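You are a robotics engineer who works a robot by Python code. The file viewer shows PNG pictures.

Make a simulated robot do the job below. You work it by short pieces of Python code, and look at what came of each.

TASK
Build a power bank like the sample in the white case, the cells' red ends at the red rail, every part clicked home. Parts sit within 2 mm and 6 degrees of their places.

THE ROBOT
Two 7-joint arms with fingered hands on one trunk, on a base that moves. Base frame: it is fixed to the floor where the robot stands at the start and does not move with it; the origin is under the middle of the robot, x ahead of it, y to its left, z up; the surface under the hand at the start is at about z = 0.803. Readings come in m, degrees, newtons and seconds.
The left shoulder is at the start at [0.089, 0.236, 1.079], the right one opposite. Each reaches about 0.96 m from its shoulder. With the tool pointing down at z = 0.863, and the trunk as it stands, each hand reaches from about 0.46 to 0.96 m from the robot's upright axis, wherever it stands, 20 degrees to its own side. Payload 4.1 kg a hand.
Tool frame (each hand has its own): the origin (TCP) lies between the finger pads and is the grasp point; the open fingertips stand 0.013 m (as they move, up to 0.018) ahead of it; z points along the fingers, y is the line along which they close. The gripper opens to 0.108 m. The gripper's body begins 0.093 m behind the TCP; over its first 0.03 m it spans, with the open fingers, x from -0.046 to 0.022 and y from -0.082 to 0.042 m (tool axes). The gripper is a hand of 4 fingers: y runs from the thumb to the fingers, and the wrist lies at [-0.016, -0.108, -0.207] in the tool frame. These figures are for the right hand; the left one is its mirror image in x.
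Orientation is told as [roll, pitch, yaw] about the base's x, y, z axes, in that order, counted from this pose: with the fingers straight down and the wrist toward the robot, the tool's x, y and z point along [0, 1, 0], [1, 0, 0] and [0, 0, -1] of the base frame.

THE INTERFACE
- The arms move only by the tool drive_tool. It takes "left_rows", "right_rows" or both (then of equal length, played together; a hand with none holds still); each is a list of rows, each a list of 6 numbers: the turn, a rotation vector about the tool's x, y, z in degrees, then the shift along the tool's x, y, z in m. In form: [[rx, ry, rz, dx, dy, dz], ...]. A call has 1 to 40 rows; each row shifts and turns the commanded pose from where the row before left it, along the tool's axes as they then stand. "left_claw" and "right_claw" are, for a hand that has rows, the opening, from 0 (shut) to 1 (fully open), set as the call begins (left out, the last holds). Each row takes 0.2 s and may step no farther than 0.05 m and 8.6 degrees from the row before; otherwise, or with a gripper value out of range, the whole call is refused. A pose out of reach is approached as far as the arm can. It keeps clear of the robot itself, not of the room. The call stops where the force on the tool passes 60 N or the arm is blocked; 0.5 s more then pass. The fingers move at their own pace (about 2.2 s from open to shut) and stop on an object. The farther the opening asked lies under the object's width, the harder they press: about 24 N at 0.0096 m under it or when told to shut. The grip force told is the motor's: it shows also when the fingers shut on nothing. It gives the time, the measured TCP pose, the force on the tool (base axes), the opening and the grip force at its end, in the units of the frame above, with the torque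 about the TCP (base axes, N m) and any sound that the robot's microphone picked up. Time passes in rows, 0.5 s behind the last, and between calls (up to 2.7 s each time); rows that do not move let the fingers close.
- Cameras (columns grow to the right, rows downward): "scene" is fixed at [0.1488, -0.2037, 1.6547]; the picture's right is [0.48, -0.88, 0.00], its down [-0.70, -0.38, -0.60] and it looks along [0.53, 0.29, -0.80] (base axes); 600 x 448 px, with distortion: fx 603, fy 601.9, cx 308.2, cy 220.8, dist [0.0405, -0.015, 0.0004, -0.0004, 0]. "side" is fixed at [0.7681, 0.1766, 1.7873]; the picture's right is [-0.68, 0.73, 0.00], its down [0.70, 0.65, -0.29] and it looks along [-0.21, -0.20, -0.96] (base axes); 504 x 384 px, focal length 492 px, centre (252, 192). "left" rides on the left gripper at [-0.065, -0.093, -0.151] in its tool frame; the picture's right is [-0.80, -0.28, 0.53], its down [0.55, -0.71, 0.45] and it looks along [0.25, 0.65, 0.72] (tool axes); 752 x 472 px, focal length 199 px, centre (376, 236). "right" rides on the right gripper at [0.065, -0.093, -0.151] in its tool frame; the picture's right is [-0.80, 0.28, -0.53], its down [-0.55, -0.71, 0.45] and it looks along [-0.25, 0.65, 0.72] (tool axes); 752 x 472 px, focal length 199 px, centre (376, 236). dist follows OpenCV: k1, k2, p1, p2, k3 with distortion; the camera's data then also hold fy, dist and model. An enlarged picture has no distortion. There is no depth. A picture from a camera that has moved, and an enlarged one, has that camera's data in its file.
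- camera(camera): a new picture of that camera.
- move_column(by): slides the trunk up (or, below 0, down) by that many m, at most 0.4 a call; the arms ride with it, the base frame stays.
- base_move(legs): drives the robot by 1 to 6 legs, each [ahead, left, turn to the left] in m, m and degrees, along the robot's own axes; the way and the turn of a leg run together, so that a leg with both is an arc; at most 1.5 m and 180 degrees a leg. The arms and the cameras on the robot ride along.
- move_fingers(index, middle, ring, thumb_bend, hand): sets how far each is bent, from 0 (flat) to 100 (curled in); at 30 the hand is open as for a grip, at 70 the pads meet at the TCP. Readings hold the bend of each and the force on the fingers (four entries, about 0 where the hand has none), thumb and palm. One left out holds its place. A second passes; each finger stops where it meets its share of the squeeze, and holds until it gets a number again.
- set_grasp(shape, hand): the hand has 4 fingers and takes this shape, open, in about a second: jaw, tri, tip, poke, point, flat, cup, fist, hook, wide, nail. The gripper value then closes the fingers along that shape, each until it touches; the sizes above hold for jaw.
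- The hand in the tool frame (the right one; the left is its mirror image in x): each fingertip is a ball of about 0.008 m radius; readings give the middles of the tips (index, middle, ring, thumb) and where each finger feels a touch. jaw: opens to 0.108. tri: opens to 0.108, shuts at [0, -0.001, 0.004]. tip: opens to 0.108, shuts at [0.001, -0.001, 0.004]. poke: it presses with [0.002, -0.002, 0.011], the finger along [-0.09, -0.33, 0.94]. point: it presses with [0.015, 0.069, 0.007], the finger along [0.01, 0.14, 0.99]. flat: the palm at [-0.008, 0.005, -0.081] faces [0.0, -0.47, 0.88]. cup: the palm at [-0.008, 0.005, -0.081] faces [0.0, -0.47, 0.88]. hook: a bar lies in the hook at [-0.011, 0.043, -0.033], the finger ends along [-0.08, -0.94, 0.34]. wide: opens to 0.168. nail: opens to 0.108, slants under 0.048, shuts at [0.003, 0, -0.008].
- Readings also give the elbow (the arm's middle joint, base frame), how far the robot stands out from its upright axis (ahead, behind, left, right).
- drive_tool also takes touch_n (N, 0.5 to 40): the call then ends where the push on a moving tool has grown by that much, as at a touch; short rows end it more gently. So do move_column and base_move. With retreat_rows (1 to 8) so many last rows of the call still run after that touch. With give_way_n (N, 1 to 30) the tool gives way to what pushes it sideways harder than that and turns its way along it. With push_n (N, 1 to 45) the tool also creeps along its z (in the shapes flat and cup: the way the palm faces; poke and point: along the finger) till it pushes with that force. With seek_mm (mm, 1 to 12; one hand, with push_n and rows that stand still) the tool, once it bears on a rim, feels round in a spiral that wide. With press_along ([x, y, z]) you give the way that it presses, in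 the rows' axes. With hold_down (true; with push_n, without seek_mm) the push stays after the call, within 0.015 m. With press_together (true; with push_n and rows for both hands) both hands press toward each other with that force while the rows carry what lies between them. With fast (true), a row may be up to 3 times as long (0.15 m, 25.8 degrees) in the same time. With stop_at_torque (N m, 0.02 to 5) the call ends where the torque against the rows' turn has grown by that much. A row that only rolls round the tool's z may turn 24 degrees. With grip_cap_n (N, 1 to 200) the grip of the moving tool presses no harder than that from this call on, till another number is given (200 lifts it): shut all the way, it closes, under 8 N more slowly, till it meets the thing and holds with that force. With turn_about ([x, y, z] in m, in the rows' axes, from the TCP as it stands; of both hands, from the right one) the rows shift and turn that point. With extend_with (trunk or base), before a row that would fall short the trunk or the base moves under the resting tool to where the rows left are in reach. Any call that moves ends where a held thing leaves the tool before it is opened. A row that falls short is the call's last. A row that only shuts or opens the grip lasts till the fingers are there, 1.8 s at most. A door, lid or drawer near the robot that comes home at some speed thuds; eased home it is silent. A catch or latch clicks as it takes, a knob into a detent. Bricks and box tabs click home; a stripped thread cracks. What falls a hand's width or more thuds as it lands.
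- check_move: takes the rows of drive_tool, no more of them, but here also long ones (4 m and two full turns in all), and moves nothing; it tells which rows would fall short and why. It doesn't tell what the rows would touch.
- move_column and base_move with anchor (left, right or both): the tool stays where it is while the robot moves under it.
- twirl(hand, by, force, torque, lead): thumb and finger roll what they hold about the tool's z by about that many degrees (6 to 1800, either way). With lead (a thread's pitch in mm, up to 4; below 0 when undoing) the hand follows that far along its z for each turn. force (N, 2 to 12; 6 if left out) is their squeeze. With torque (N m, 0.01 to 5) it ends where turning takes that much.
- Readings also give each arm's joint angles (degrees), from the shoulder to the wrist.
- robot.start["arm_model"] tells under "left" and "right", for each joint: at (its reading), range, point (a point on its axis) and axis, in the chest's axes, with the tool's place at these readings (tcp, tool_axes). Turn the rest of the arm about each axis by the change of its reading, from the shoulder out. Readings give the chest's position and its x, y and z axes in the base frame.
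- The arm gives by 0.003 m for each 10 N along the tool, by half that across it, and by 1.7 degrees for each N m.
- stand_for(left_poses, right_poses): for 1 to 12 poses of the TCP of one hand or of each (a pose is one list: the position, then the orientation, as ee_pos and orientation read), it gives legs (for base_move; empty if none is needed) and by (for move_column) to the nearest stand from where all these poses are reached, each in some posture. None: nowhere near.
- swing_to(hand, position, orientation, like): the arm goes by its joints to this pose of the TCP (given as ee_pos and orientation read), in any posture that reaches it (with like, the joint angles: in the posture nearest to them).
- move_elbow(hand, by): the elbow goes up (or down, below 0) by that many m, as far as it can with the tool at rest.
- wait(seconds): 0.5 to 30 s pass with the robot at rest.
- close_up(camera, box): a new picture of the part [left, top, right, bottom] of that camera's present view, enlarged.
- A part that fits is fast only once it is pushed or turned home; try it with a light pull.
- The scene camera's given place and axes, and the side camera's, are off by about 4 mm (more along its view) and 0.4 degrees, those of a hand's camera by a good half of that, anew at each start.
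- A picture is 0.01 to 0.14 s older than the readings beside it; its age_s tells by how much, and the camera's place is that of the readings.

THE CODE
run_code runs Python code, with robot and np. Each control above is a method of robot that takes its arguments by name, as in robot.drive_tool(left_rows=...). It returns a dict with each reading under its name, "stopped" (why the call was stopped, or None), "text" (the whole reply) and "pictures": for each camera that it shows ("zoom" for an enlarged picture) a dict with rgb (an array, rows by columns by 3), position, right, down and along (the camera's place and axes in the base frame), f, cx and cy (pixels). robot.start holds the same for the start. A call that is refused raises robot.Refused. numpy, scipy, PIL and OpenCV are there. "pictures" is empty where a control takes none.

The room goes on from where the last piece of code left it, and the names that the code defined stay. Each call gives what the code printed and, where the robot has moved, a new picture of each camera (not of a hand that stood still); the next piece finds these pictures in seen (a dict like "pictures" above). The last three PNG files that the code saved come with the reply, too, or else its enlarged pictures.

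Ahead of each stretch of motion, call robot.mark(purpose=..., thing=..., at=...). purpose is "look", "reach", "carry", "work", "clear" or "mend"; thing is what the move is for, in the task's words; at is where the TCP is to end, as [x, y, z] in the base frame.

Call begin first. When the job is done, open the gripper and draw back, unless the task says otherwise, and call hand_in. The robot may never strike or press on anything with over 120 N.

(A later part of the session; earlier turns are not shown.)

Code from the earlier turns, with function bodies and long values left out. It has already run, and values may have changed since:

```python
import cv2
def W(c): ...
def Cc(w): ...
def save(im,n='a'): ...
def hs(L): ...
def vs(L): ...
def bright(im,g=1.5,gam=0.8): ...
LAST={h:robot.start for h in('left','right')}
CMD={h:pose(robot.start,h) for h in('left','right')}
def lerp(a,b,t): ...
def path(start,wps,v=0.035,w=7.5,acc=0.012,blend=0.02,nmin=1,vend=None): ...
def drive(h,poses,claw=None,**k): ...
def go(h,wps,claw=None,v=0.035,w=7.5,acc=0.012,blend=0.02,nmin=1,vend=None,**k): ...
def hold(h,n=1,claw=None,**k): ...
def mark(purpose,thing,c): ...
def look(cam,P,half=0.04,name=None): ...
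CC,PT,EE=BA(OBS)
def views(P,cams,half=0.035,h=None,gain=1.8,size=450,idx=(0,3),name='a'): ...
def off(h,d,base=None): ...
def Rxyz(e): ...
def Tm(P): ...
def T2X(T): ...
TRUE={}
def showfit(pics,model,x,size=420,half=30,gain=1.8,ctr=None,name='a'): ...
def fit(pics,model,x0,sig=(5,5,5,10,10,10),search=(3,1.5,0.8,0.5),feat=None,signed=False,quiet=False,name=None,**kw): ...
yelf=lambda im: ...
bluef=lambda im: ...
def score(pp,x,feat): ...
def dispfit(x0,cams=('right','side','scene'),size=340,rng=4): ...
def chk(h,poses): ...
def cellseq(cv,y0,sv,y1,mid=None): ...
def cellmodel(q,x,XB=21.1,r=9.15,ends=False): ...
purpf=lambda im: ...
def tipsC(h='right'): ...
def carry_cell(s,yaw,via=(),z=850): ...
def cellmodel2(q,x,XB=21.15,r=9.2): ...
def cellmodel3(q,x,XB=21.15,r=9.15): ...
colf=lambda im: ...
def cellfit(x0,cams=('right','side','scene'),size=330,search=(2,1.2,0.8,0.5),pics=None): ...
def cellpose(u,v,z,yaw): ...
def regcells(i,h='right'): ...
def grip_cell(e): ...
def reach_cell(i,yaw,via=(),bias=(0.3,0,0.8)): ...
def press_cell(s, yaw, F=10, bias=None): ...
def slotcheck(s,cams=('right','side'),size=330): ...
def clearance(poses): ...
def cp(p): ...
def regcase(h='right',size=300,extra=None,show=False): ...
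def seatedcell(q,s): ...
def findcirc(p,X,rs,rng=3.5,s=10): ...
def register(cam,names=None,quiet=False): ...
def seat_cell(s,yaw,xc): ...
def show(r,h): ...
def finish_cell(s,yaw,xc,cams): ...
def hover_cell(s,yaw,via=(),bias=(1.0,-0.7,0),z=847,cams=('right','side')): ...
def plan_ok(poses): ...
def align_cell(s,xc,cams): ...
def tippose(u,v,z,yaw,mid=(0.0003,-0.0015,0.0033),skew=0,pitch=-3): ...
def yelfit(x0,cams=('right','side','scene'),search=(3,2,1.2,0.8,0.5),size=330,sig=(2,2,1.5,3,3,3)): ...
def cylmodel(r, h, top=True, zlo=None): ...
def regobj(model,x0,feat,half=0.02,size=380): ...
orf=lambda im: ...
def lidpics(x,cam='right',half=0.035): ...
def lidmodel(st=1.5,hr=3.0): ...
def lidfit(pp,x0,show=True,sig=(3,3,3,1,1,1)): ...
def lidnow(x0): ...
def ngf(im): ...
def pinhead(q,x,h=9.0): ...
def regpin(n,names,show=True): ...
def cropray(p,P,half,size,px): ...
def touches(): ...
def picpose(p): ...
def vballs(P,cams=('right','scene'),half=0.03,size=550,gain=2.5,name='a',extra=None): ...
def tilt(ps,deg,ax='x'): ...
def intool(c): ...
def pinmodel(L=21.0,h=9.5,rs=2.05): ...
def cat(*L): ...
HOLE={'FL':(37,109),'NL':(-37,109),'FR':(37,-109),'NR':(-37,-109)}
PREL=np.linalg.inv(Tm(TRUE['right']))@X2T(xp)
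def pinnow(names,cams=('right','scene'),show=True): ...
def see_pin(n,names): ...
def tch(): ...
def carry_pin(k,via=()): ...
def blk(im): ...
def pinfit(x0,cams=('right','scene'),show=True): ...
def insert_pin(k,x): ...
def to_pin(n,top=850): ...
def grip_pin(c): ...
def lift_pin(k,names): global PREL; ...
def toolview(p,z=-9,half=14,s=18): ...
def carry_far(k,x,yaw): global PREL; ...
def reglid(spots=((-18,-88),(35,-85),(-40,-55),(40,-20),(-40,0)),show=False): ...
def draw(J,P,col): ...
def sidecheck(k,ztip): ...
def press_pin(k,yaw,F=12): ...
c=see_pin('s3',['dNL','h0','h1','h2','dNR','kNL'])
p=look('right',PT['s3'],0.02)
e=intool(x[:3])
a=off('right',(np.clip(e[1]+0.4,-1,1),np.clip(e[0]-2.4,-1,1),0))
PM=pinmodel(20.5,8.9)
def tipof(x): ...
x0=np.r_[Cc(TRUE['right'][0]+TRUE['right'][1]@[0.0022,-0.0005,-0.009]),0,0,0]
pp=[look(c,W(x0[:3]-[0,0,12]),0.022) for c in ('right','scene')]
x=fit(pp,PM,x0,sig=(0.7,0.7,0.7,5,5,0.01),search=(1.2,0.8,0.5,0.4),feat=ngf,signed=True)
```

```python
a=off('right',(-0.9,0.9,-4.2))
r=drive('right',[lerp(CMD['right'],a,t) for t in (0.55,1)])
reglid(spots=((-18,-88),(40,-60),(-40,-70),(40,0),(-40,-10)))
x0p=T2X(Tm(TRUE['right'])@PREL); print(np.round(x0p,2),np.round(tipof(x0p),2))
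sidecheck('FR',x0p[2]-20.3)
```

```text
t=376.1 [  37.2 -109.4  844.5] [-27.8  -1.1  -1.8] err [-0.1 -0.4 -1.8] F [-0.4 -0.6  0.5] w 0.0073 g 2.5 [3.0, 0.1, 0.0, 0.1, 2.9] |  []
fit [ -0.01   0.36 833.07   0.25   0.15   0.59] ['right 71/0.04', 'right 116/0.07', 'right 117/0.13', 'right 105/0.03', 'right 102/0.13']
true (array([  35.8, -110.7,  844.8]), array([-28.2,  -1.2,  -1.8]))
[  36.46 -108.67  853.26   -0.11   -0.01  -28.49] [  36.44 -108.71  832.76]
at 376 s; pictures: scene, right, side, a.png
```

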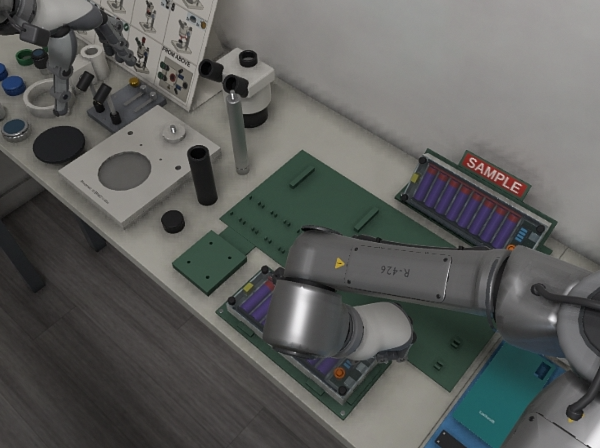

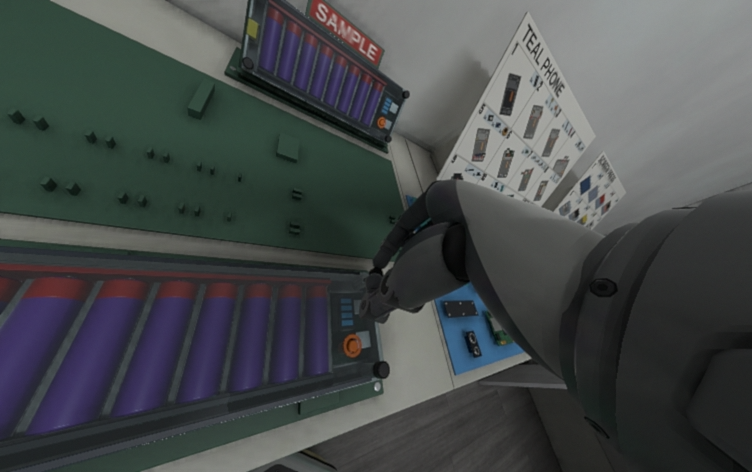

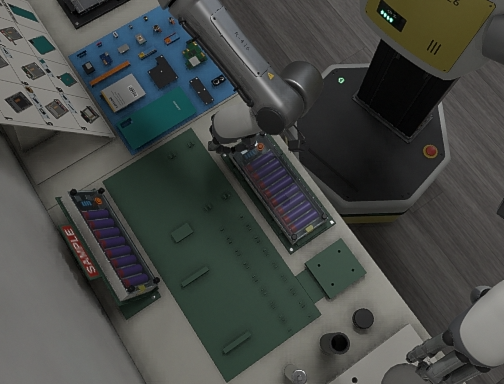

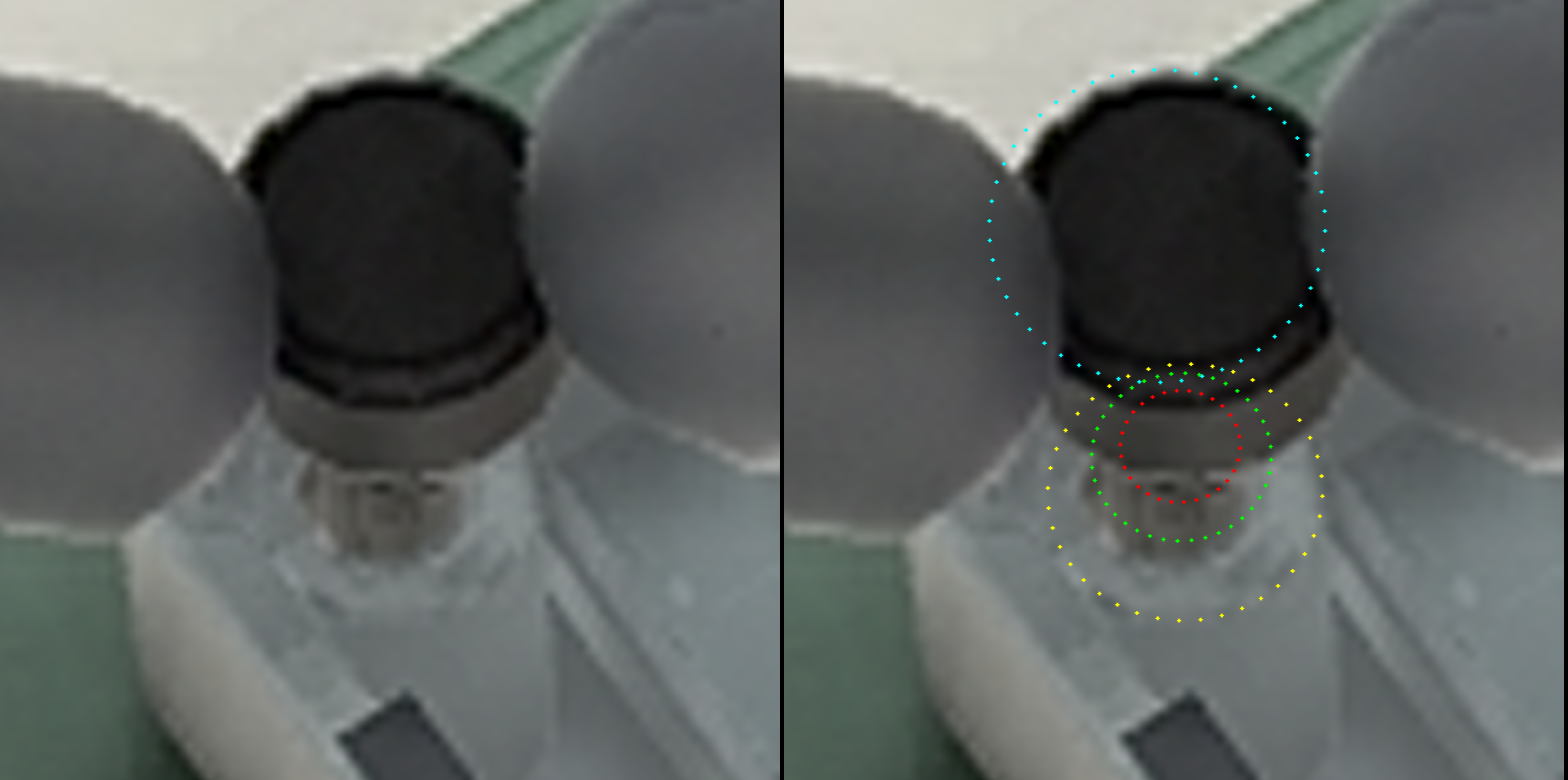

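```python
a=off('right',(0.45,-0.3,0))
mark('work','pin',Cc(a[0])-[0,0,11.3])
r=drive('right',[a]+[off('right',(0,0,-z),a) for z in (0.8,2,3.5,5.3,7.3,9,10.4,11.3)],touch_n=2.5)
print(tch(),'snap' in r['text']); reglid(spots=((-18,-88),(40,-60),(-40,-70),(40,0),(-40,-10))); x0p=T2X(Tm(TRUE['right'])@PREL); print(np.round(x0p,2))
sidecheck('FR',x0p[2]-20.3)
```

```text
t=377.8 [  37.5 -109.8  843.3] [-27.7  -1.   -1.7] err [-0.2 -0.6  8.3] F [0.2 0.7 1.1] w 0.0074 g 3.1 [3.0, 0.0, 0.0, 0.0, 2.9] | stopped in row 6 (right hand): the force on the tool changed by as much as was asked; the  []
[[ 1.5  6.  -7.7]
 [ 0.8 -4.9 -7.6]] False
fit [  0.8   -0.34 832.99   0.3    0.25   0.62] ['right 76/0.07', 'right 116/0.04', 'right 118/0.12', 'right 103/0.03', 'right 101/0.12']
true (array([  35.4, -110.2,  842.7]), array([-28.2,  -1.2,  -1.9]))
[  36.07 -108.21  851.16   -0.07   -0.07  -28.47]
at 378 s; pictures: scene, side, a.png
```

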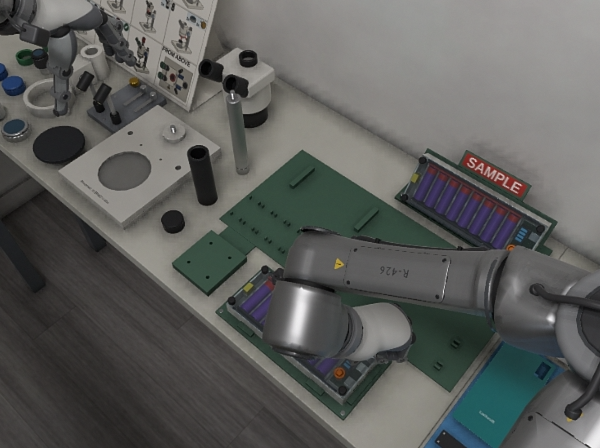

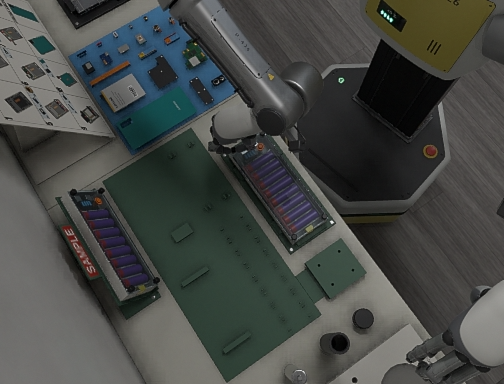

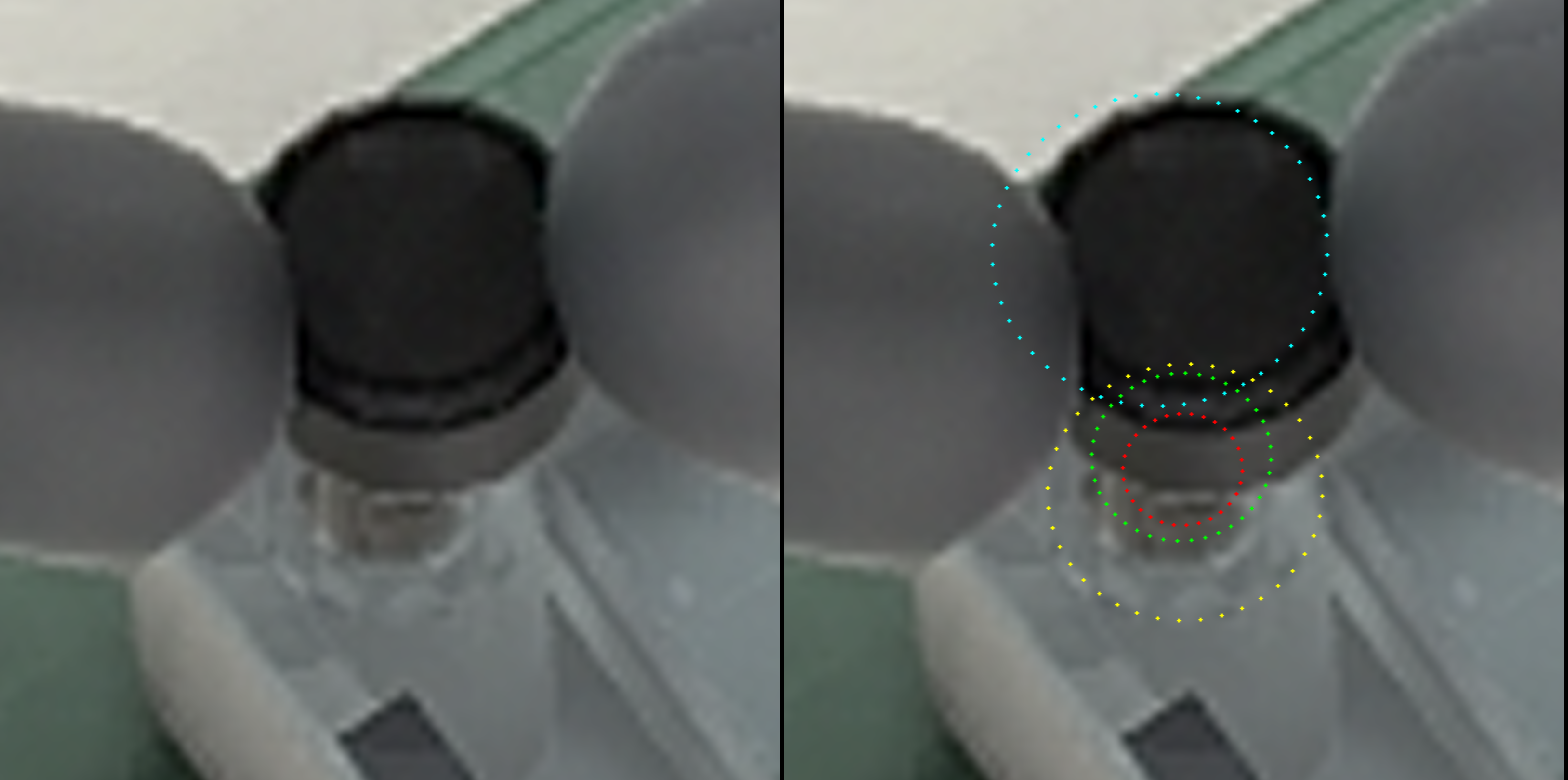

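```python
mark('mend','pin',Cc(CMD['right'][0])+[1,-0.7,-9])
r=drive('right',[off('right',(0.3,-0.2,1.2)),off('right',(1.0,-0.7,1.4))])
print(tch()); reglid(spots=((-18,-88),(40,-60),(-40,-70),(40,0),(-40,-10))); x0p=T2X(Tm(TRUE['right'])@PREL); print(np.round(x0p,2))
sidecheck('FR',x0p[2]-19.8)
```

```text
t=378.7 [  37.4 -110.9  843.3] [-27.7  -1.   -1.7] err [-1.2 -0.4 -1.4] F [ 0.7 -0.   0.2] w 0.0074 g 2.7 [2.8, 0.0, 0.1, 0.0, 2.7] |  []
[[ 0.9  6.  -7.7]
 [ 1.  -6.  -7.6]]
fit [ -0.25  -0.16 832.06   0.32   0.29   0.67] ['right 65/0.05', 'right 116/0.06', 'right 120/0.13', 'right 102/0.03', 'right 101/0.11']
true (array([  36.8, -111.4,  842.8]), array([-28.1,  -1.2,  -1.9]))
[  37.46 -109.37  851.33   -0.07   -0.03  -28.44]
at 379 s; pictures: scene, side, a.png
```

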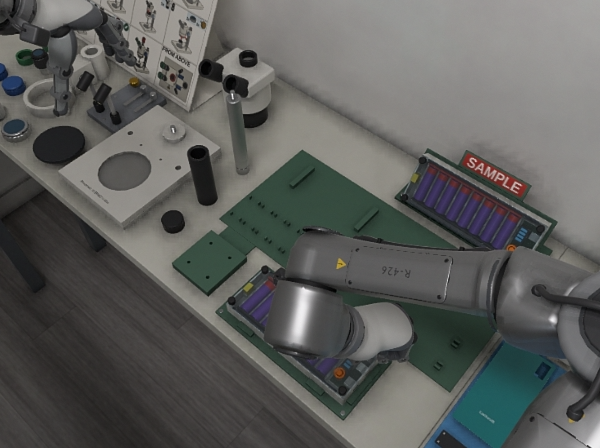

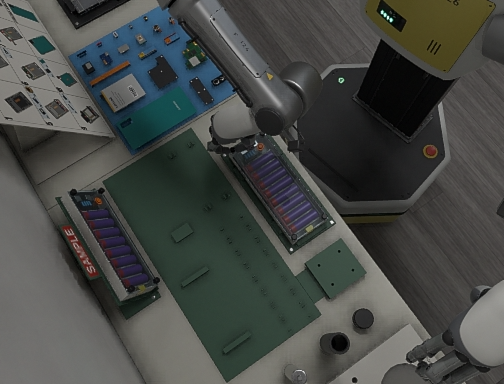

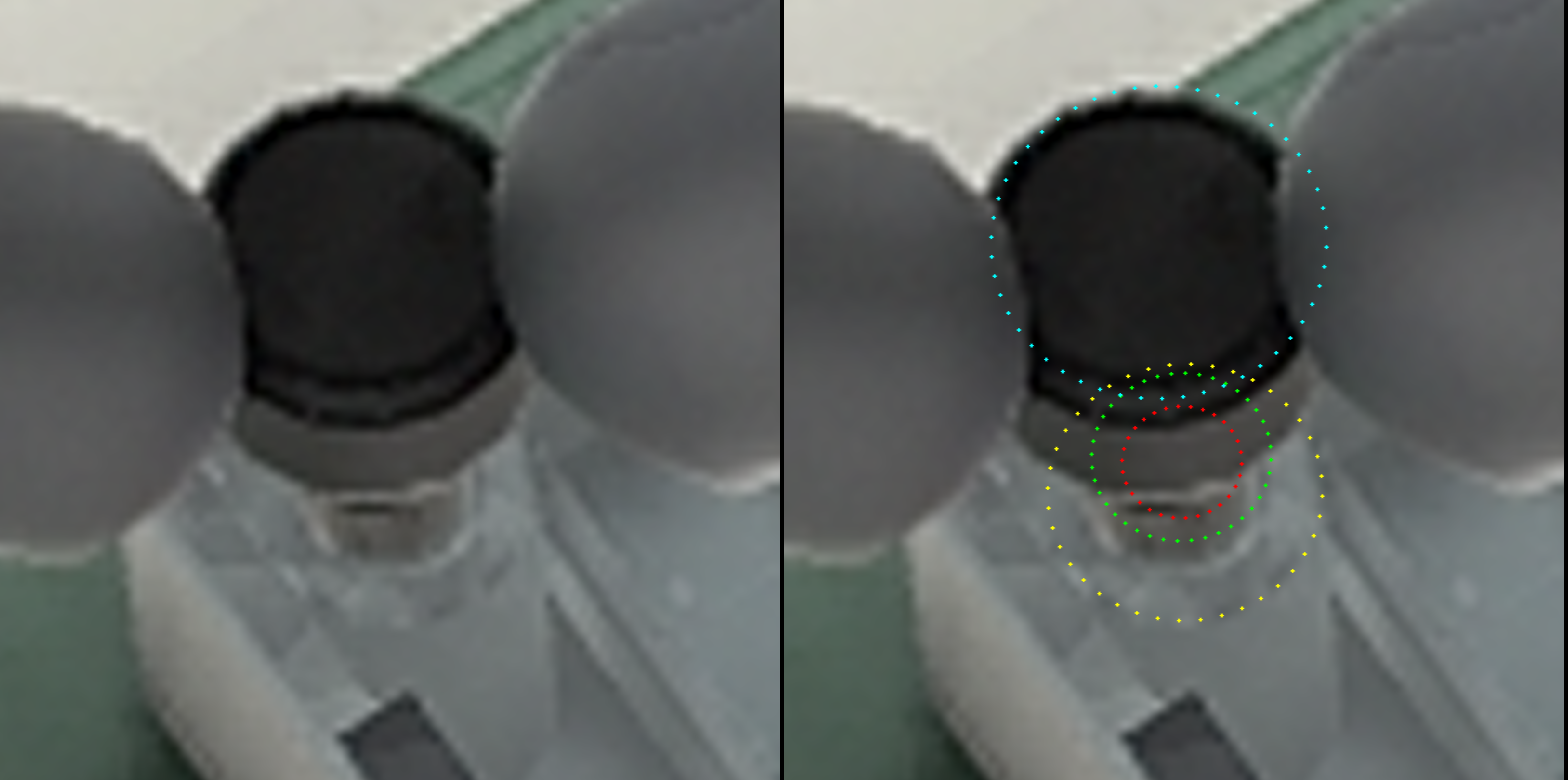

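```python
a=off('right',(-0.15,0.8,0.3))
r=drive('right',[a])
reglid(spots=((-18,-88),(40,-60),(-40,-70),(40,0),(-40,-10))); x0p=T2X(Tm(TRUE['right'])@PREL); print(np.round(x0p,2))
sidecheck('FR',x0p[2]-20)
```

```text
t=379.4 [  37.4 -110.4  843.7] [-27.7  -1.   -1.7] err [-1.  -0.7 -1.3] F [0.4 1.  0.6] w 0.0074 g 3.5 [2.8, 0.0, 0.0, 0.0, 2.7] |  []
fit [ -0.21  -0.2  832.05   0.35   0.27   0.69] ['right 67/0.04', 'right 116/0.07', 'right 118/0.13', 'right 103/0.03', 'right 101/0.12']
true (array([  36.7, -110.9,  843.3]), array([-28.2,  -1.2,  -1.9]))
[  37.37 -108.83  851.79   -0.1    -0.04  -28.47]
at 379 s; pictures: scene, side, a.png
```

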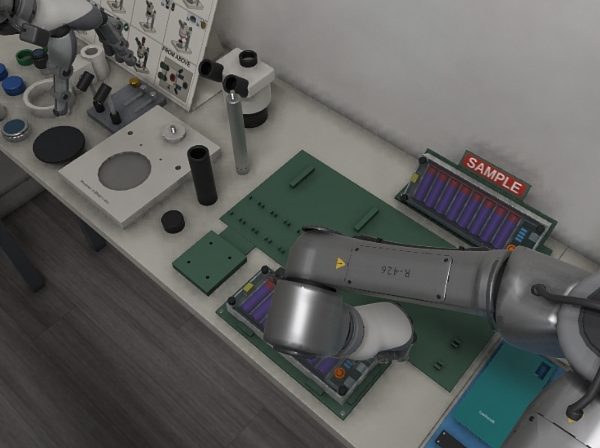

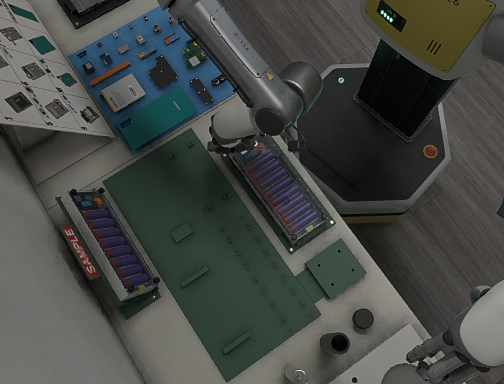

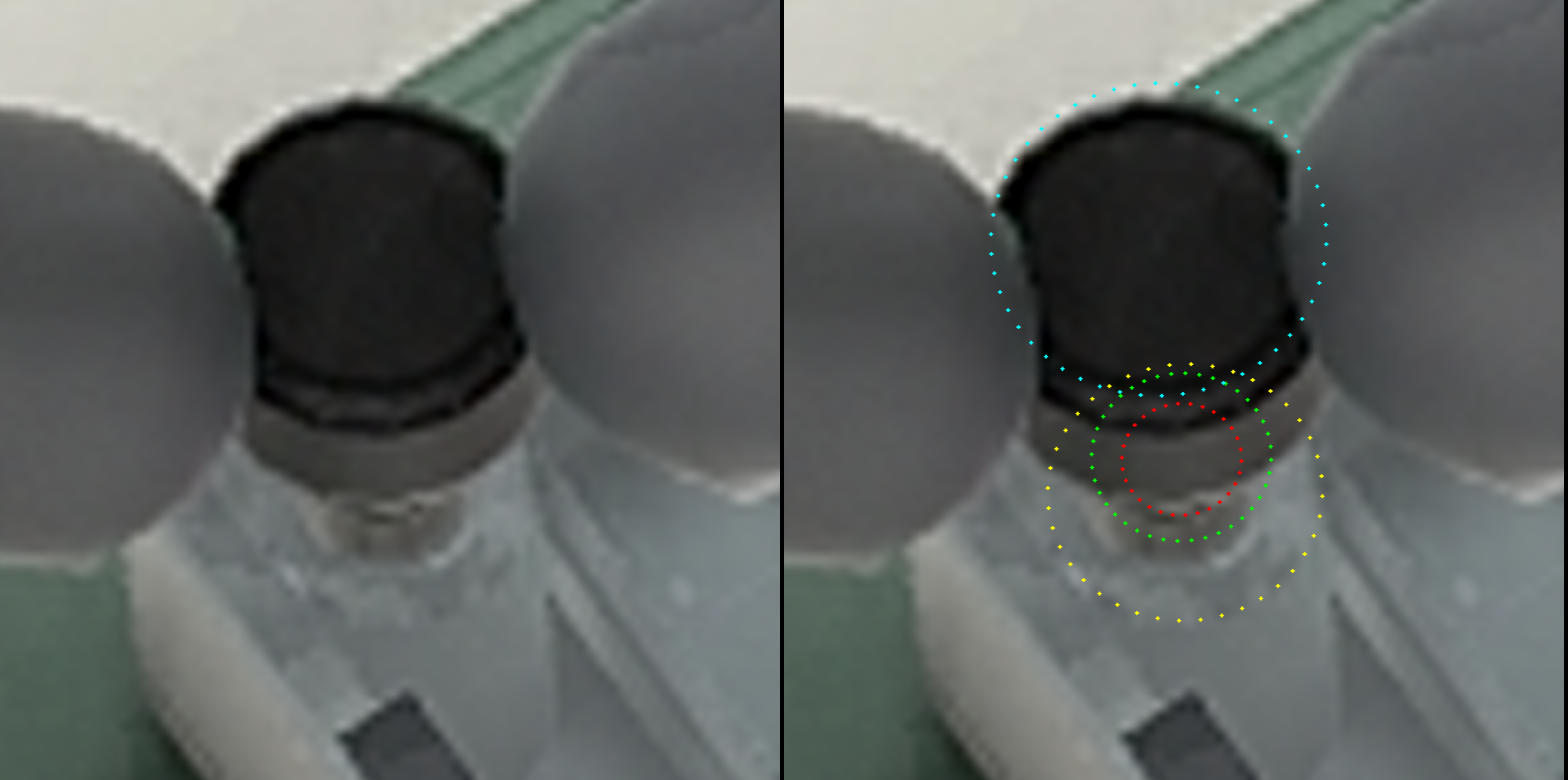

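```python
mark('work','pin',Cc(CMD['right'][0])-[0,0,10])
r=drive('right',[off('right',(0,0,-z)) for z in (0.8,2,3.5,5.3,7.3,8.9,10)],touch_n=2.5)
print(tch(),'snap' in r['text']); reglid(spots=((-18,-88),(40,-60),(-40,-70),(40,0),(-40,-10))); x0p=T2X(Tm(TRUE['right'])@PREL); print(np.round(x0p,2))
sidecheck('FR',x0p[2]-20)
```

```text
t=381.3 [  39.2 -110.6  834.6] [-27.7  -1.   -1.7] err [ 0.8 -0.9 -0.4] F [-0.1 -0.6  0. ] w 0.0074 g 3.1 [2.5, 0.1, 0.0, 0.1, 2.7] |  []
[[ 0.8  5.2 -6.9]
 [ 0.8 -6.4 -7.4]] False
fit [  0.01  -1.19 832.72   0.27   0.36   0.62] ['right 72/0.03', 'right 114/0.05', 'right 113/0.12', 'right 102/0.03', 'right 91/0.13']
true (array([  37. , -111.3,  834.2]), array([-28.2,  -1.3,  -1.9]))
[  37.69 -109.3   842.66   -0.14   -0.11  -28.48]
at 381 s; pictures: scene, right, side, a.png
```

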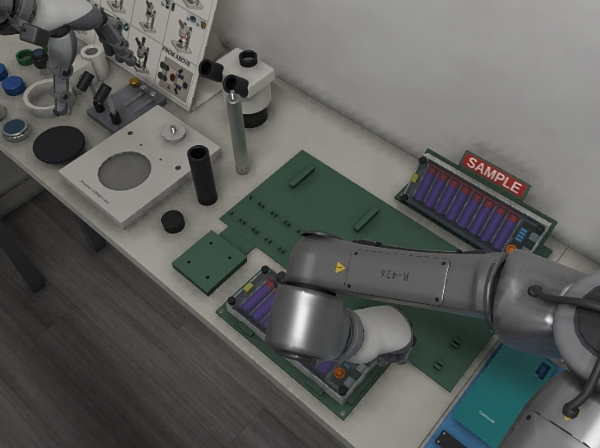

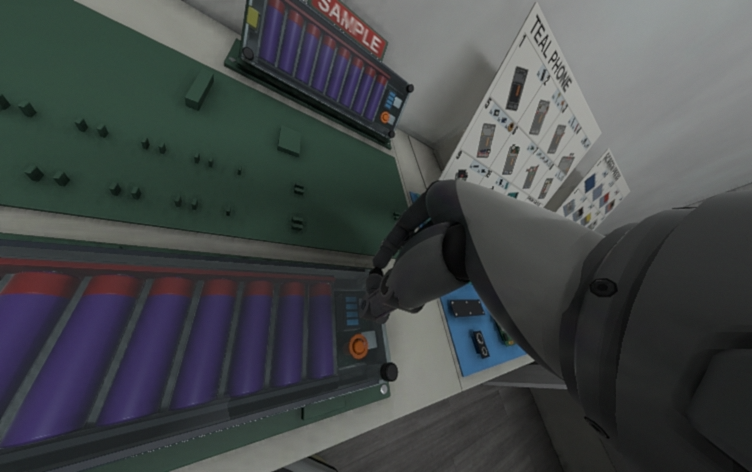

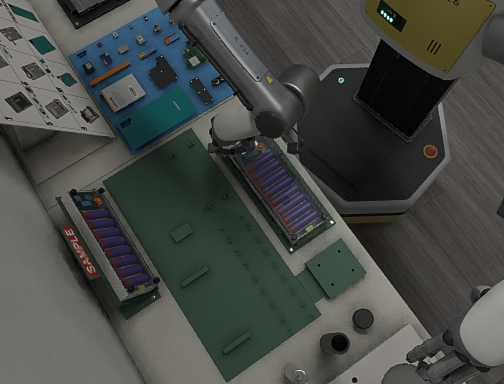

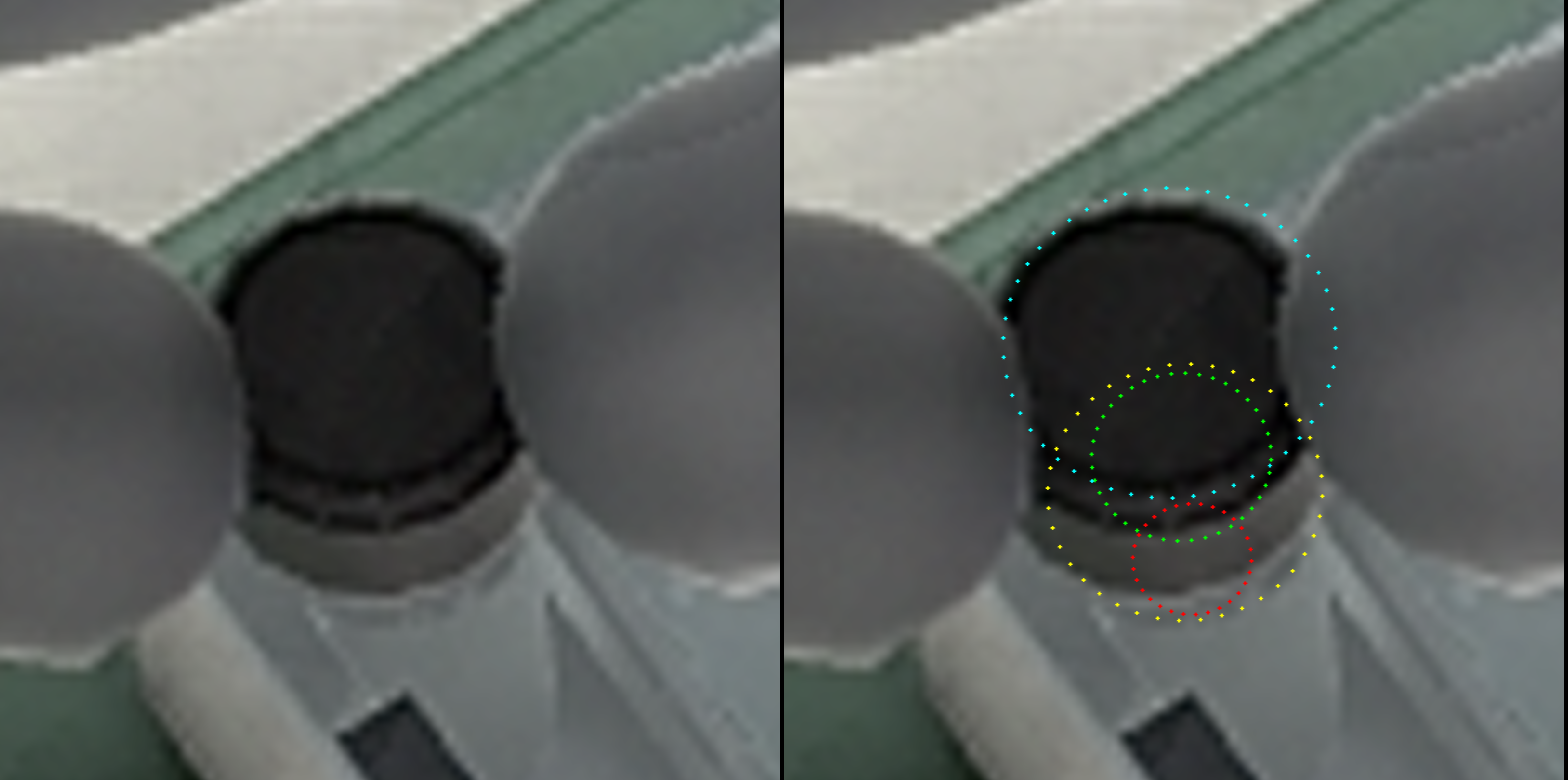

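```python
print(press_pin('FR',-28))
o2=views(W((37,-109,838)),('right','side'),0.025,gain=2.0,size=450)
```

```text
t=383.9 [  35.4 -108.4  845.7] [-27.7  -1.   -1.7] err [-1.   1.3 -1.9] F [-0.5 -0.3  0.6] w 0.0162 g 0.1 [0.1, 0.0, 0.0, 0.0, 0.0] |  []
t=387.4 [  36.6 -110.3  839.9] [-27.7  -1.   -1.9] err [ 0.3 -0.6  4.3] F [0.3 0.3 6. ] w 0.0005 g 0.1 [5.4, 0.0, 0.0, 0.0, 0.1] | stopped in row 12 (right hand): the force on the tool changed by as much as was asked; the ['heard: snap']
['right_touch: [[0.0044, 0.0046, 0.0013], -, -, -]']
True
at 387 s; pictures: scene, right, side, a.png
```

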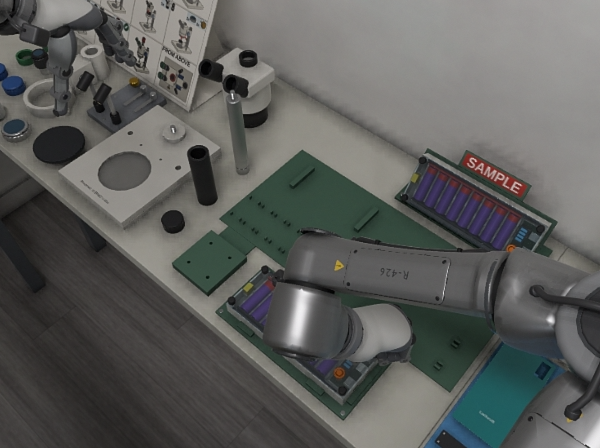

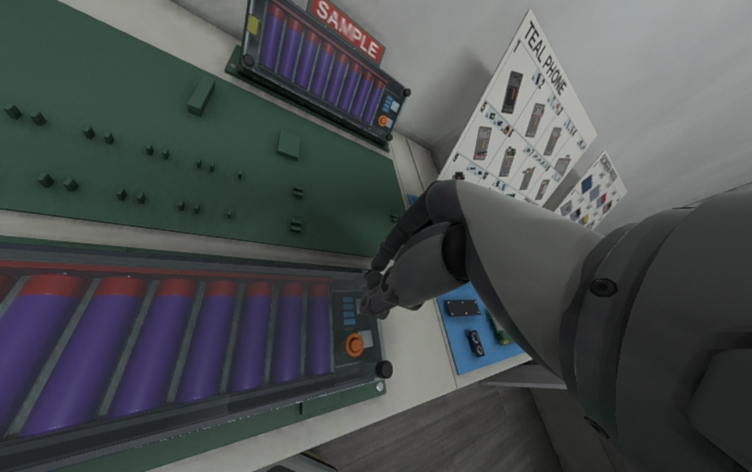

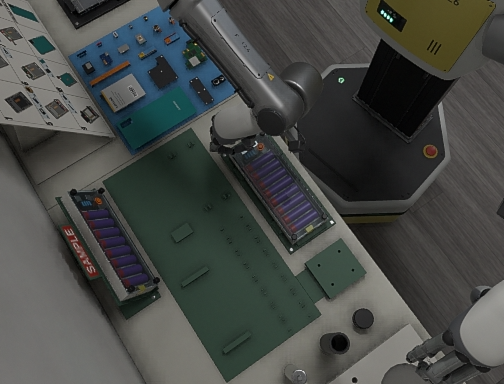

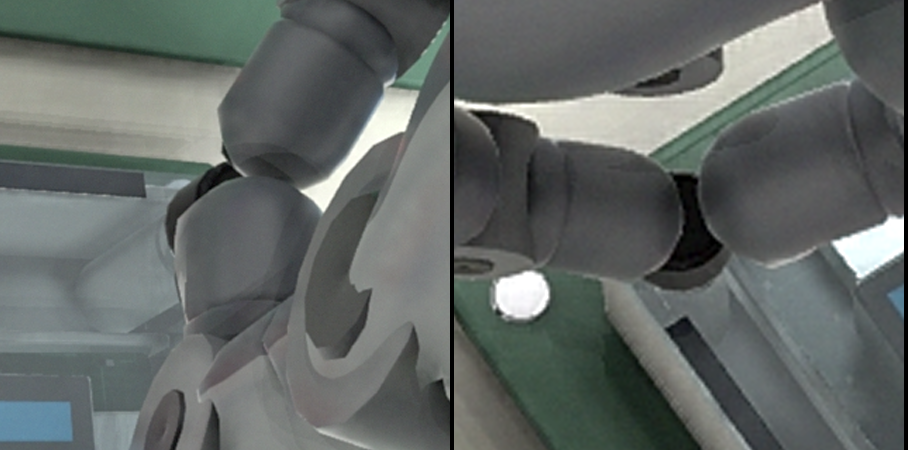

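```python
print(robot.start['right_ee_pos'],robot.start['right_orientation'])
g=(np.array([0.555,-0.30,1.02]),CMD['right'][1])
wps=[off('right',(0,0,70)),g]
ps=path(CMD['right'],wps,v=0.035,acc=0.01,blend=0.04)
robot.mark(purpose='clear',thing='power bank',at=[float(v) for v in g[0]])
if plan_ok(ps): r=go('right',wps,claw=1.0,v=0.035,acc=0.01,blend=0.04,grip_cap_n=200)
print(LAST['right']['right_width'])
```

```text
[0.6493, -0.1492, 1.0581] [0.0, 0.2, 0.0]
every row is in reach
t=390.3 [ 113.8 -287.2 1016.6] [-27.6  -0.8  -1.6] err [ 0.2 -0.7 -2.8] F [-0.5  0.4  0.3] w 0.1012 g 0.1 [0.0, 0.0, 0.0, 0.0, 0.0] |  []
0.1012
at 390 s; pictures: scene, right, side
```

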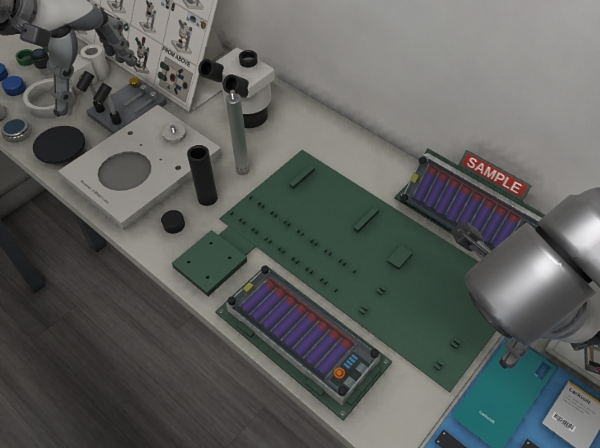

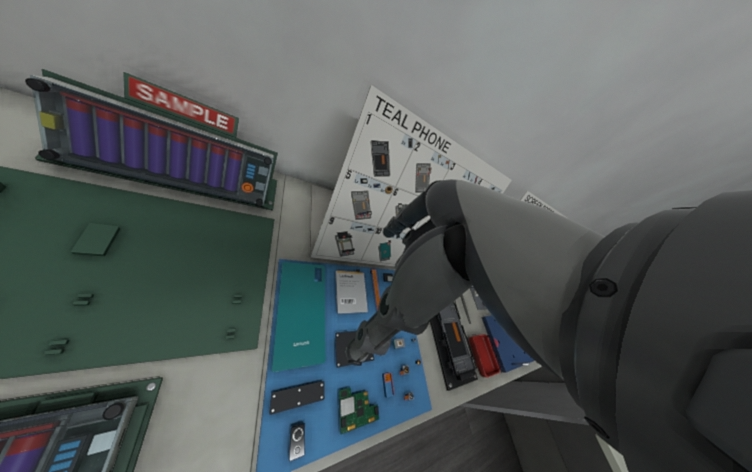

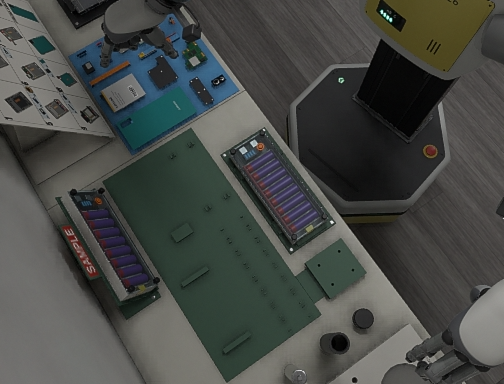

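```python
for k,(u,v) in HOLE.items():
    pp=[look(c,W((u,v,837)),0.02) for c in ('scene','side')]
    print(k,end=' '); x=fit(pp,lambda q,x:pinhead(q,x,8.9),np.array([u,v,840.8,0,0,0.]),sig=(1,1,1.5,.01,.01,.01),search=(1.2,0.8,0.5),feat=blk,signed=True)
a=look('scene',W((0,0,825)),0.11); b=look('side',W((0,0,825)),0.14); c=look('right',W((350,-80,850)),0.1)
save(hs([cv2.resize(bright(a['rgb'],1.7),(900,672)),cv2.resize(bright(b['rgb'],1.7),(882,672))]),'a')
save(bright(c['rgb'],1.9),'b')
L=[]
for cam in ('scene','side'):
    s0=robot.start['pictures'][cam]['rgb']; s1=robot.camera(camera=cam)['pictures'][cam]['rgb']
    d=cv2.GaussianBlur(np.abs(s0.astype(float)-s1.astype(float)).mean(2),(0,0),0.8)
    L.append(hs([s0,s1,np.dstack([np.clip(d*6,0,255)]*3).astype(np.uint8)]))
save(vs(L),'c')
```

```text
FL fit [ 36.63 108.92 841.01   0.    -0.    -0.  ] ['scene 51/0.09', 'side 42/0.09']
NL fit [-37.39 108.85 840.87   0.    -0.    -0.  ] ['scene 49/0.07', 'side 51/0.10']
FR fit [  37.09 -108.94  841.09   -0.     -0.      0.  ] ['scene 50/0.05', 'side 49/0.04']
NR fit [ -36.96 -109.12  841.04    0.      0.      0.  ] ['scene 46/0.09', 'side 51/0.11']
at 395 s; pictures: a.png, b.png, c.png
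```

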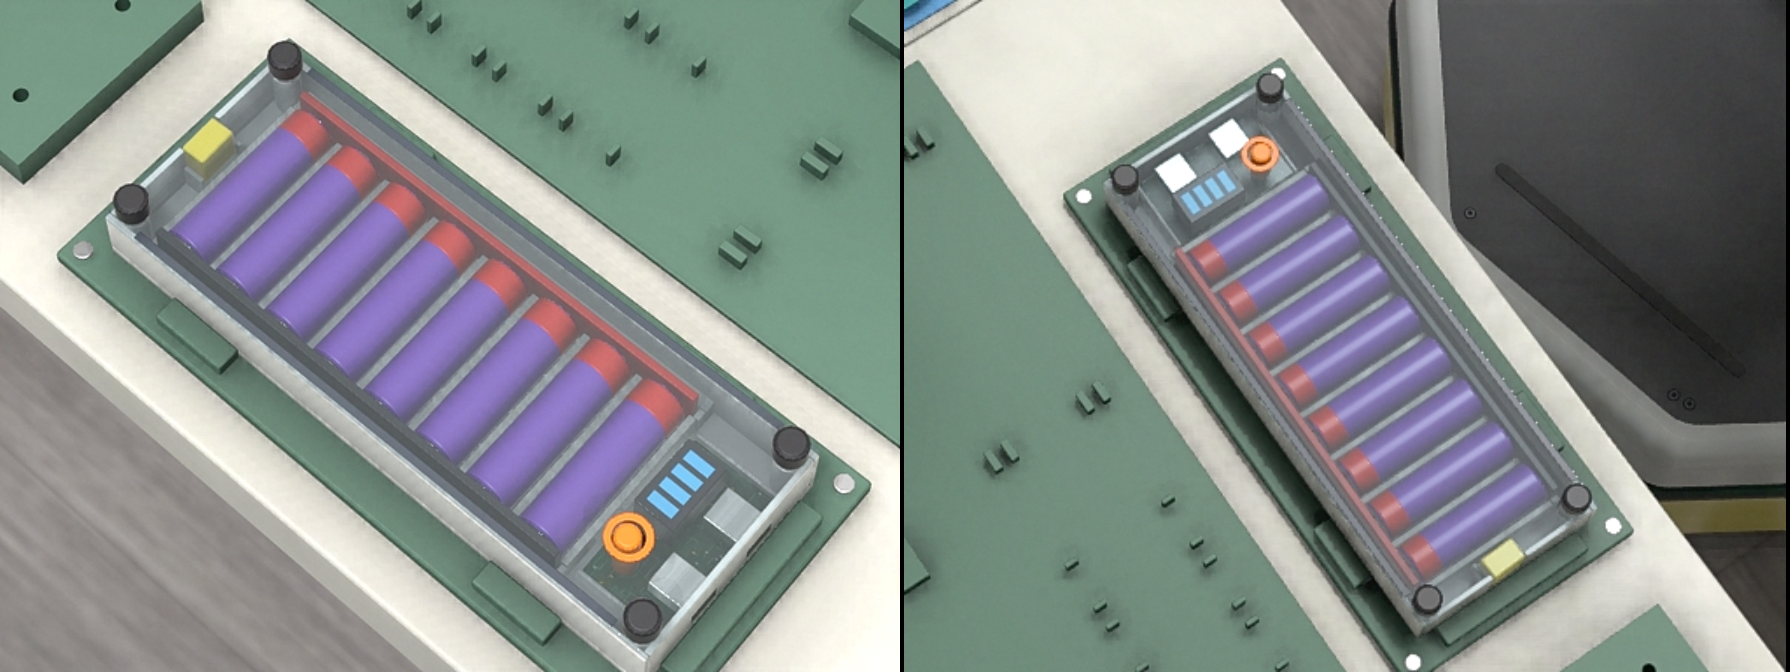

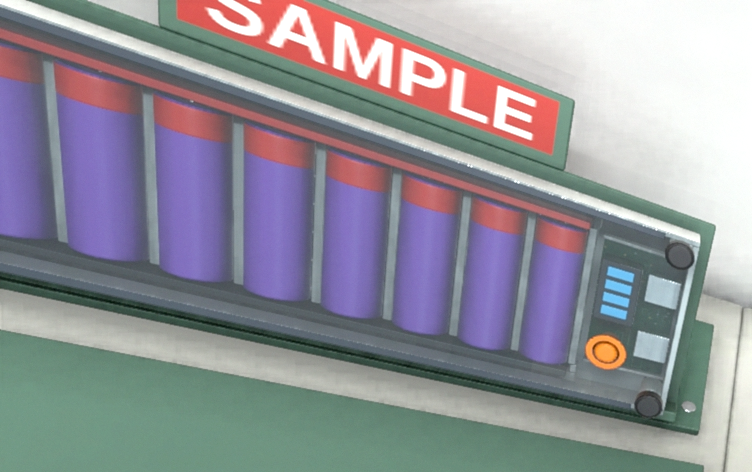

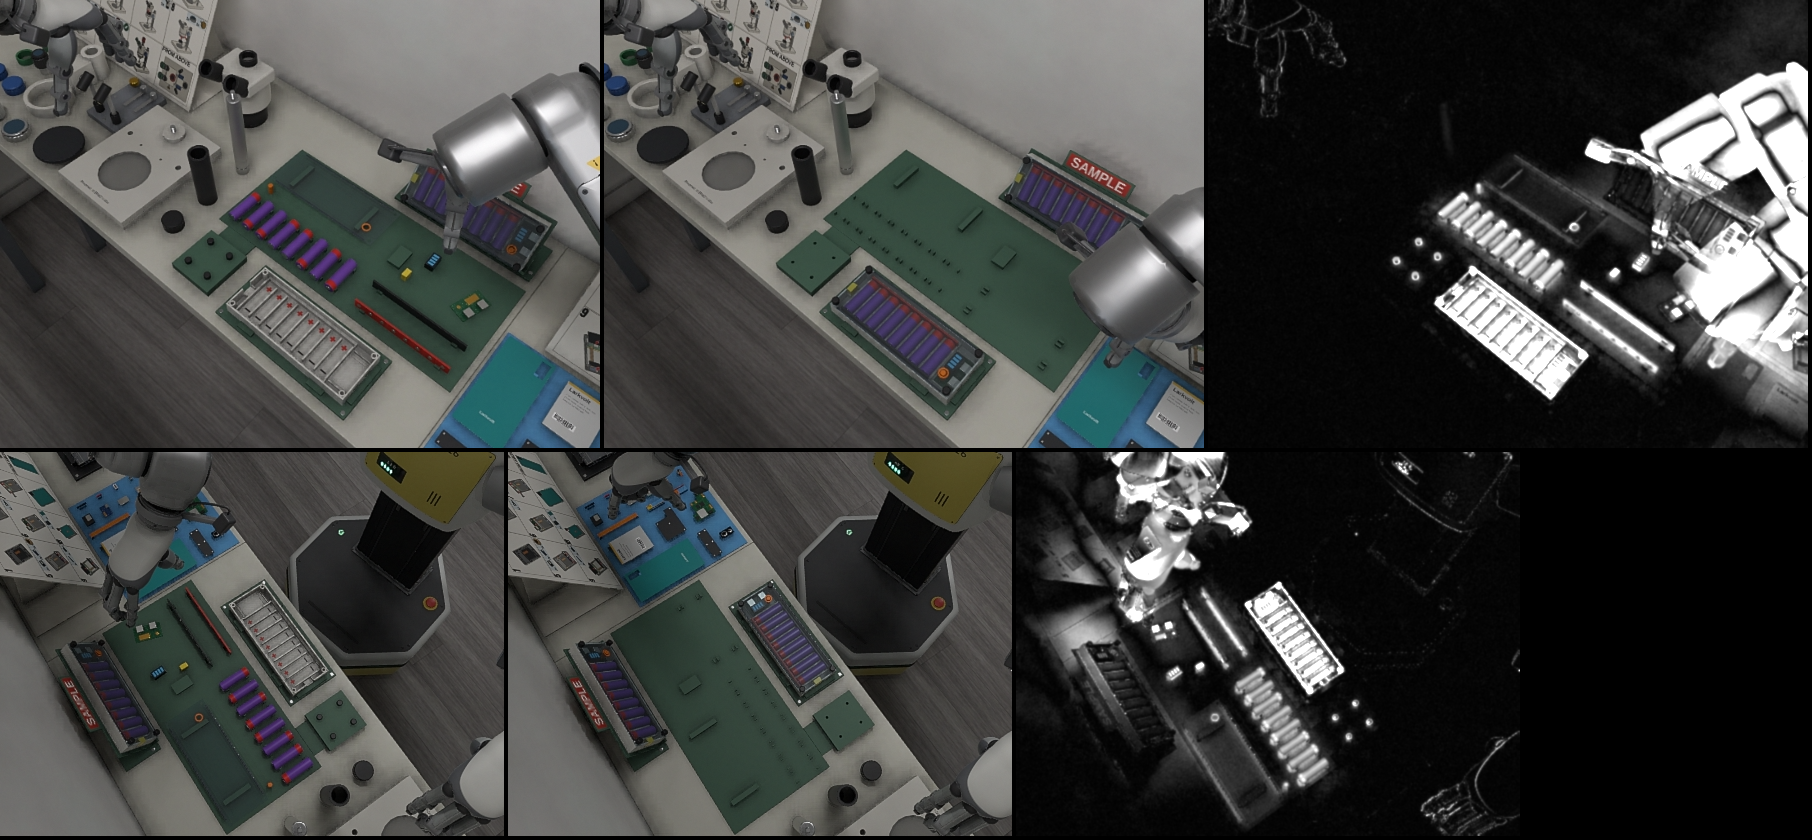

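Request:
hand_in()

```text
Handed in.
```

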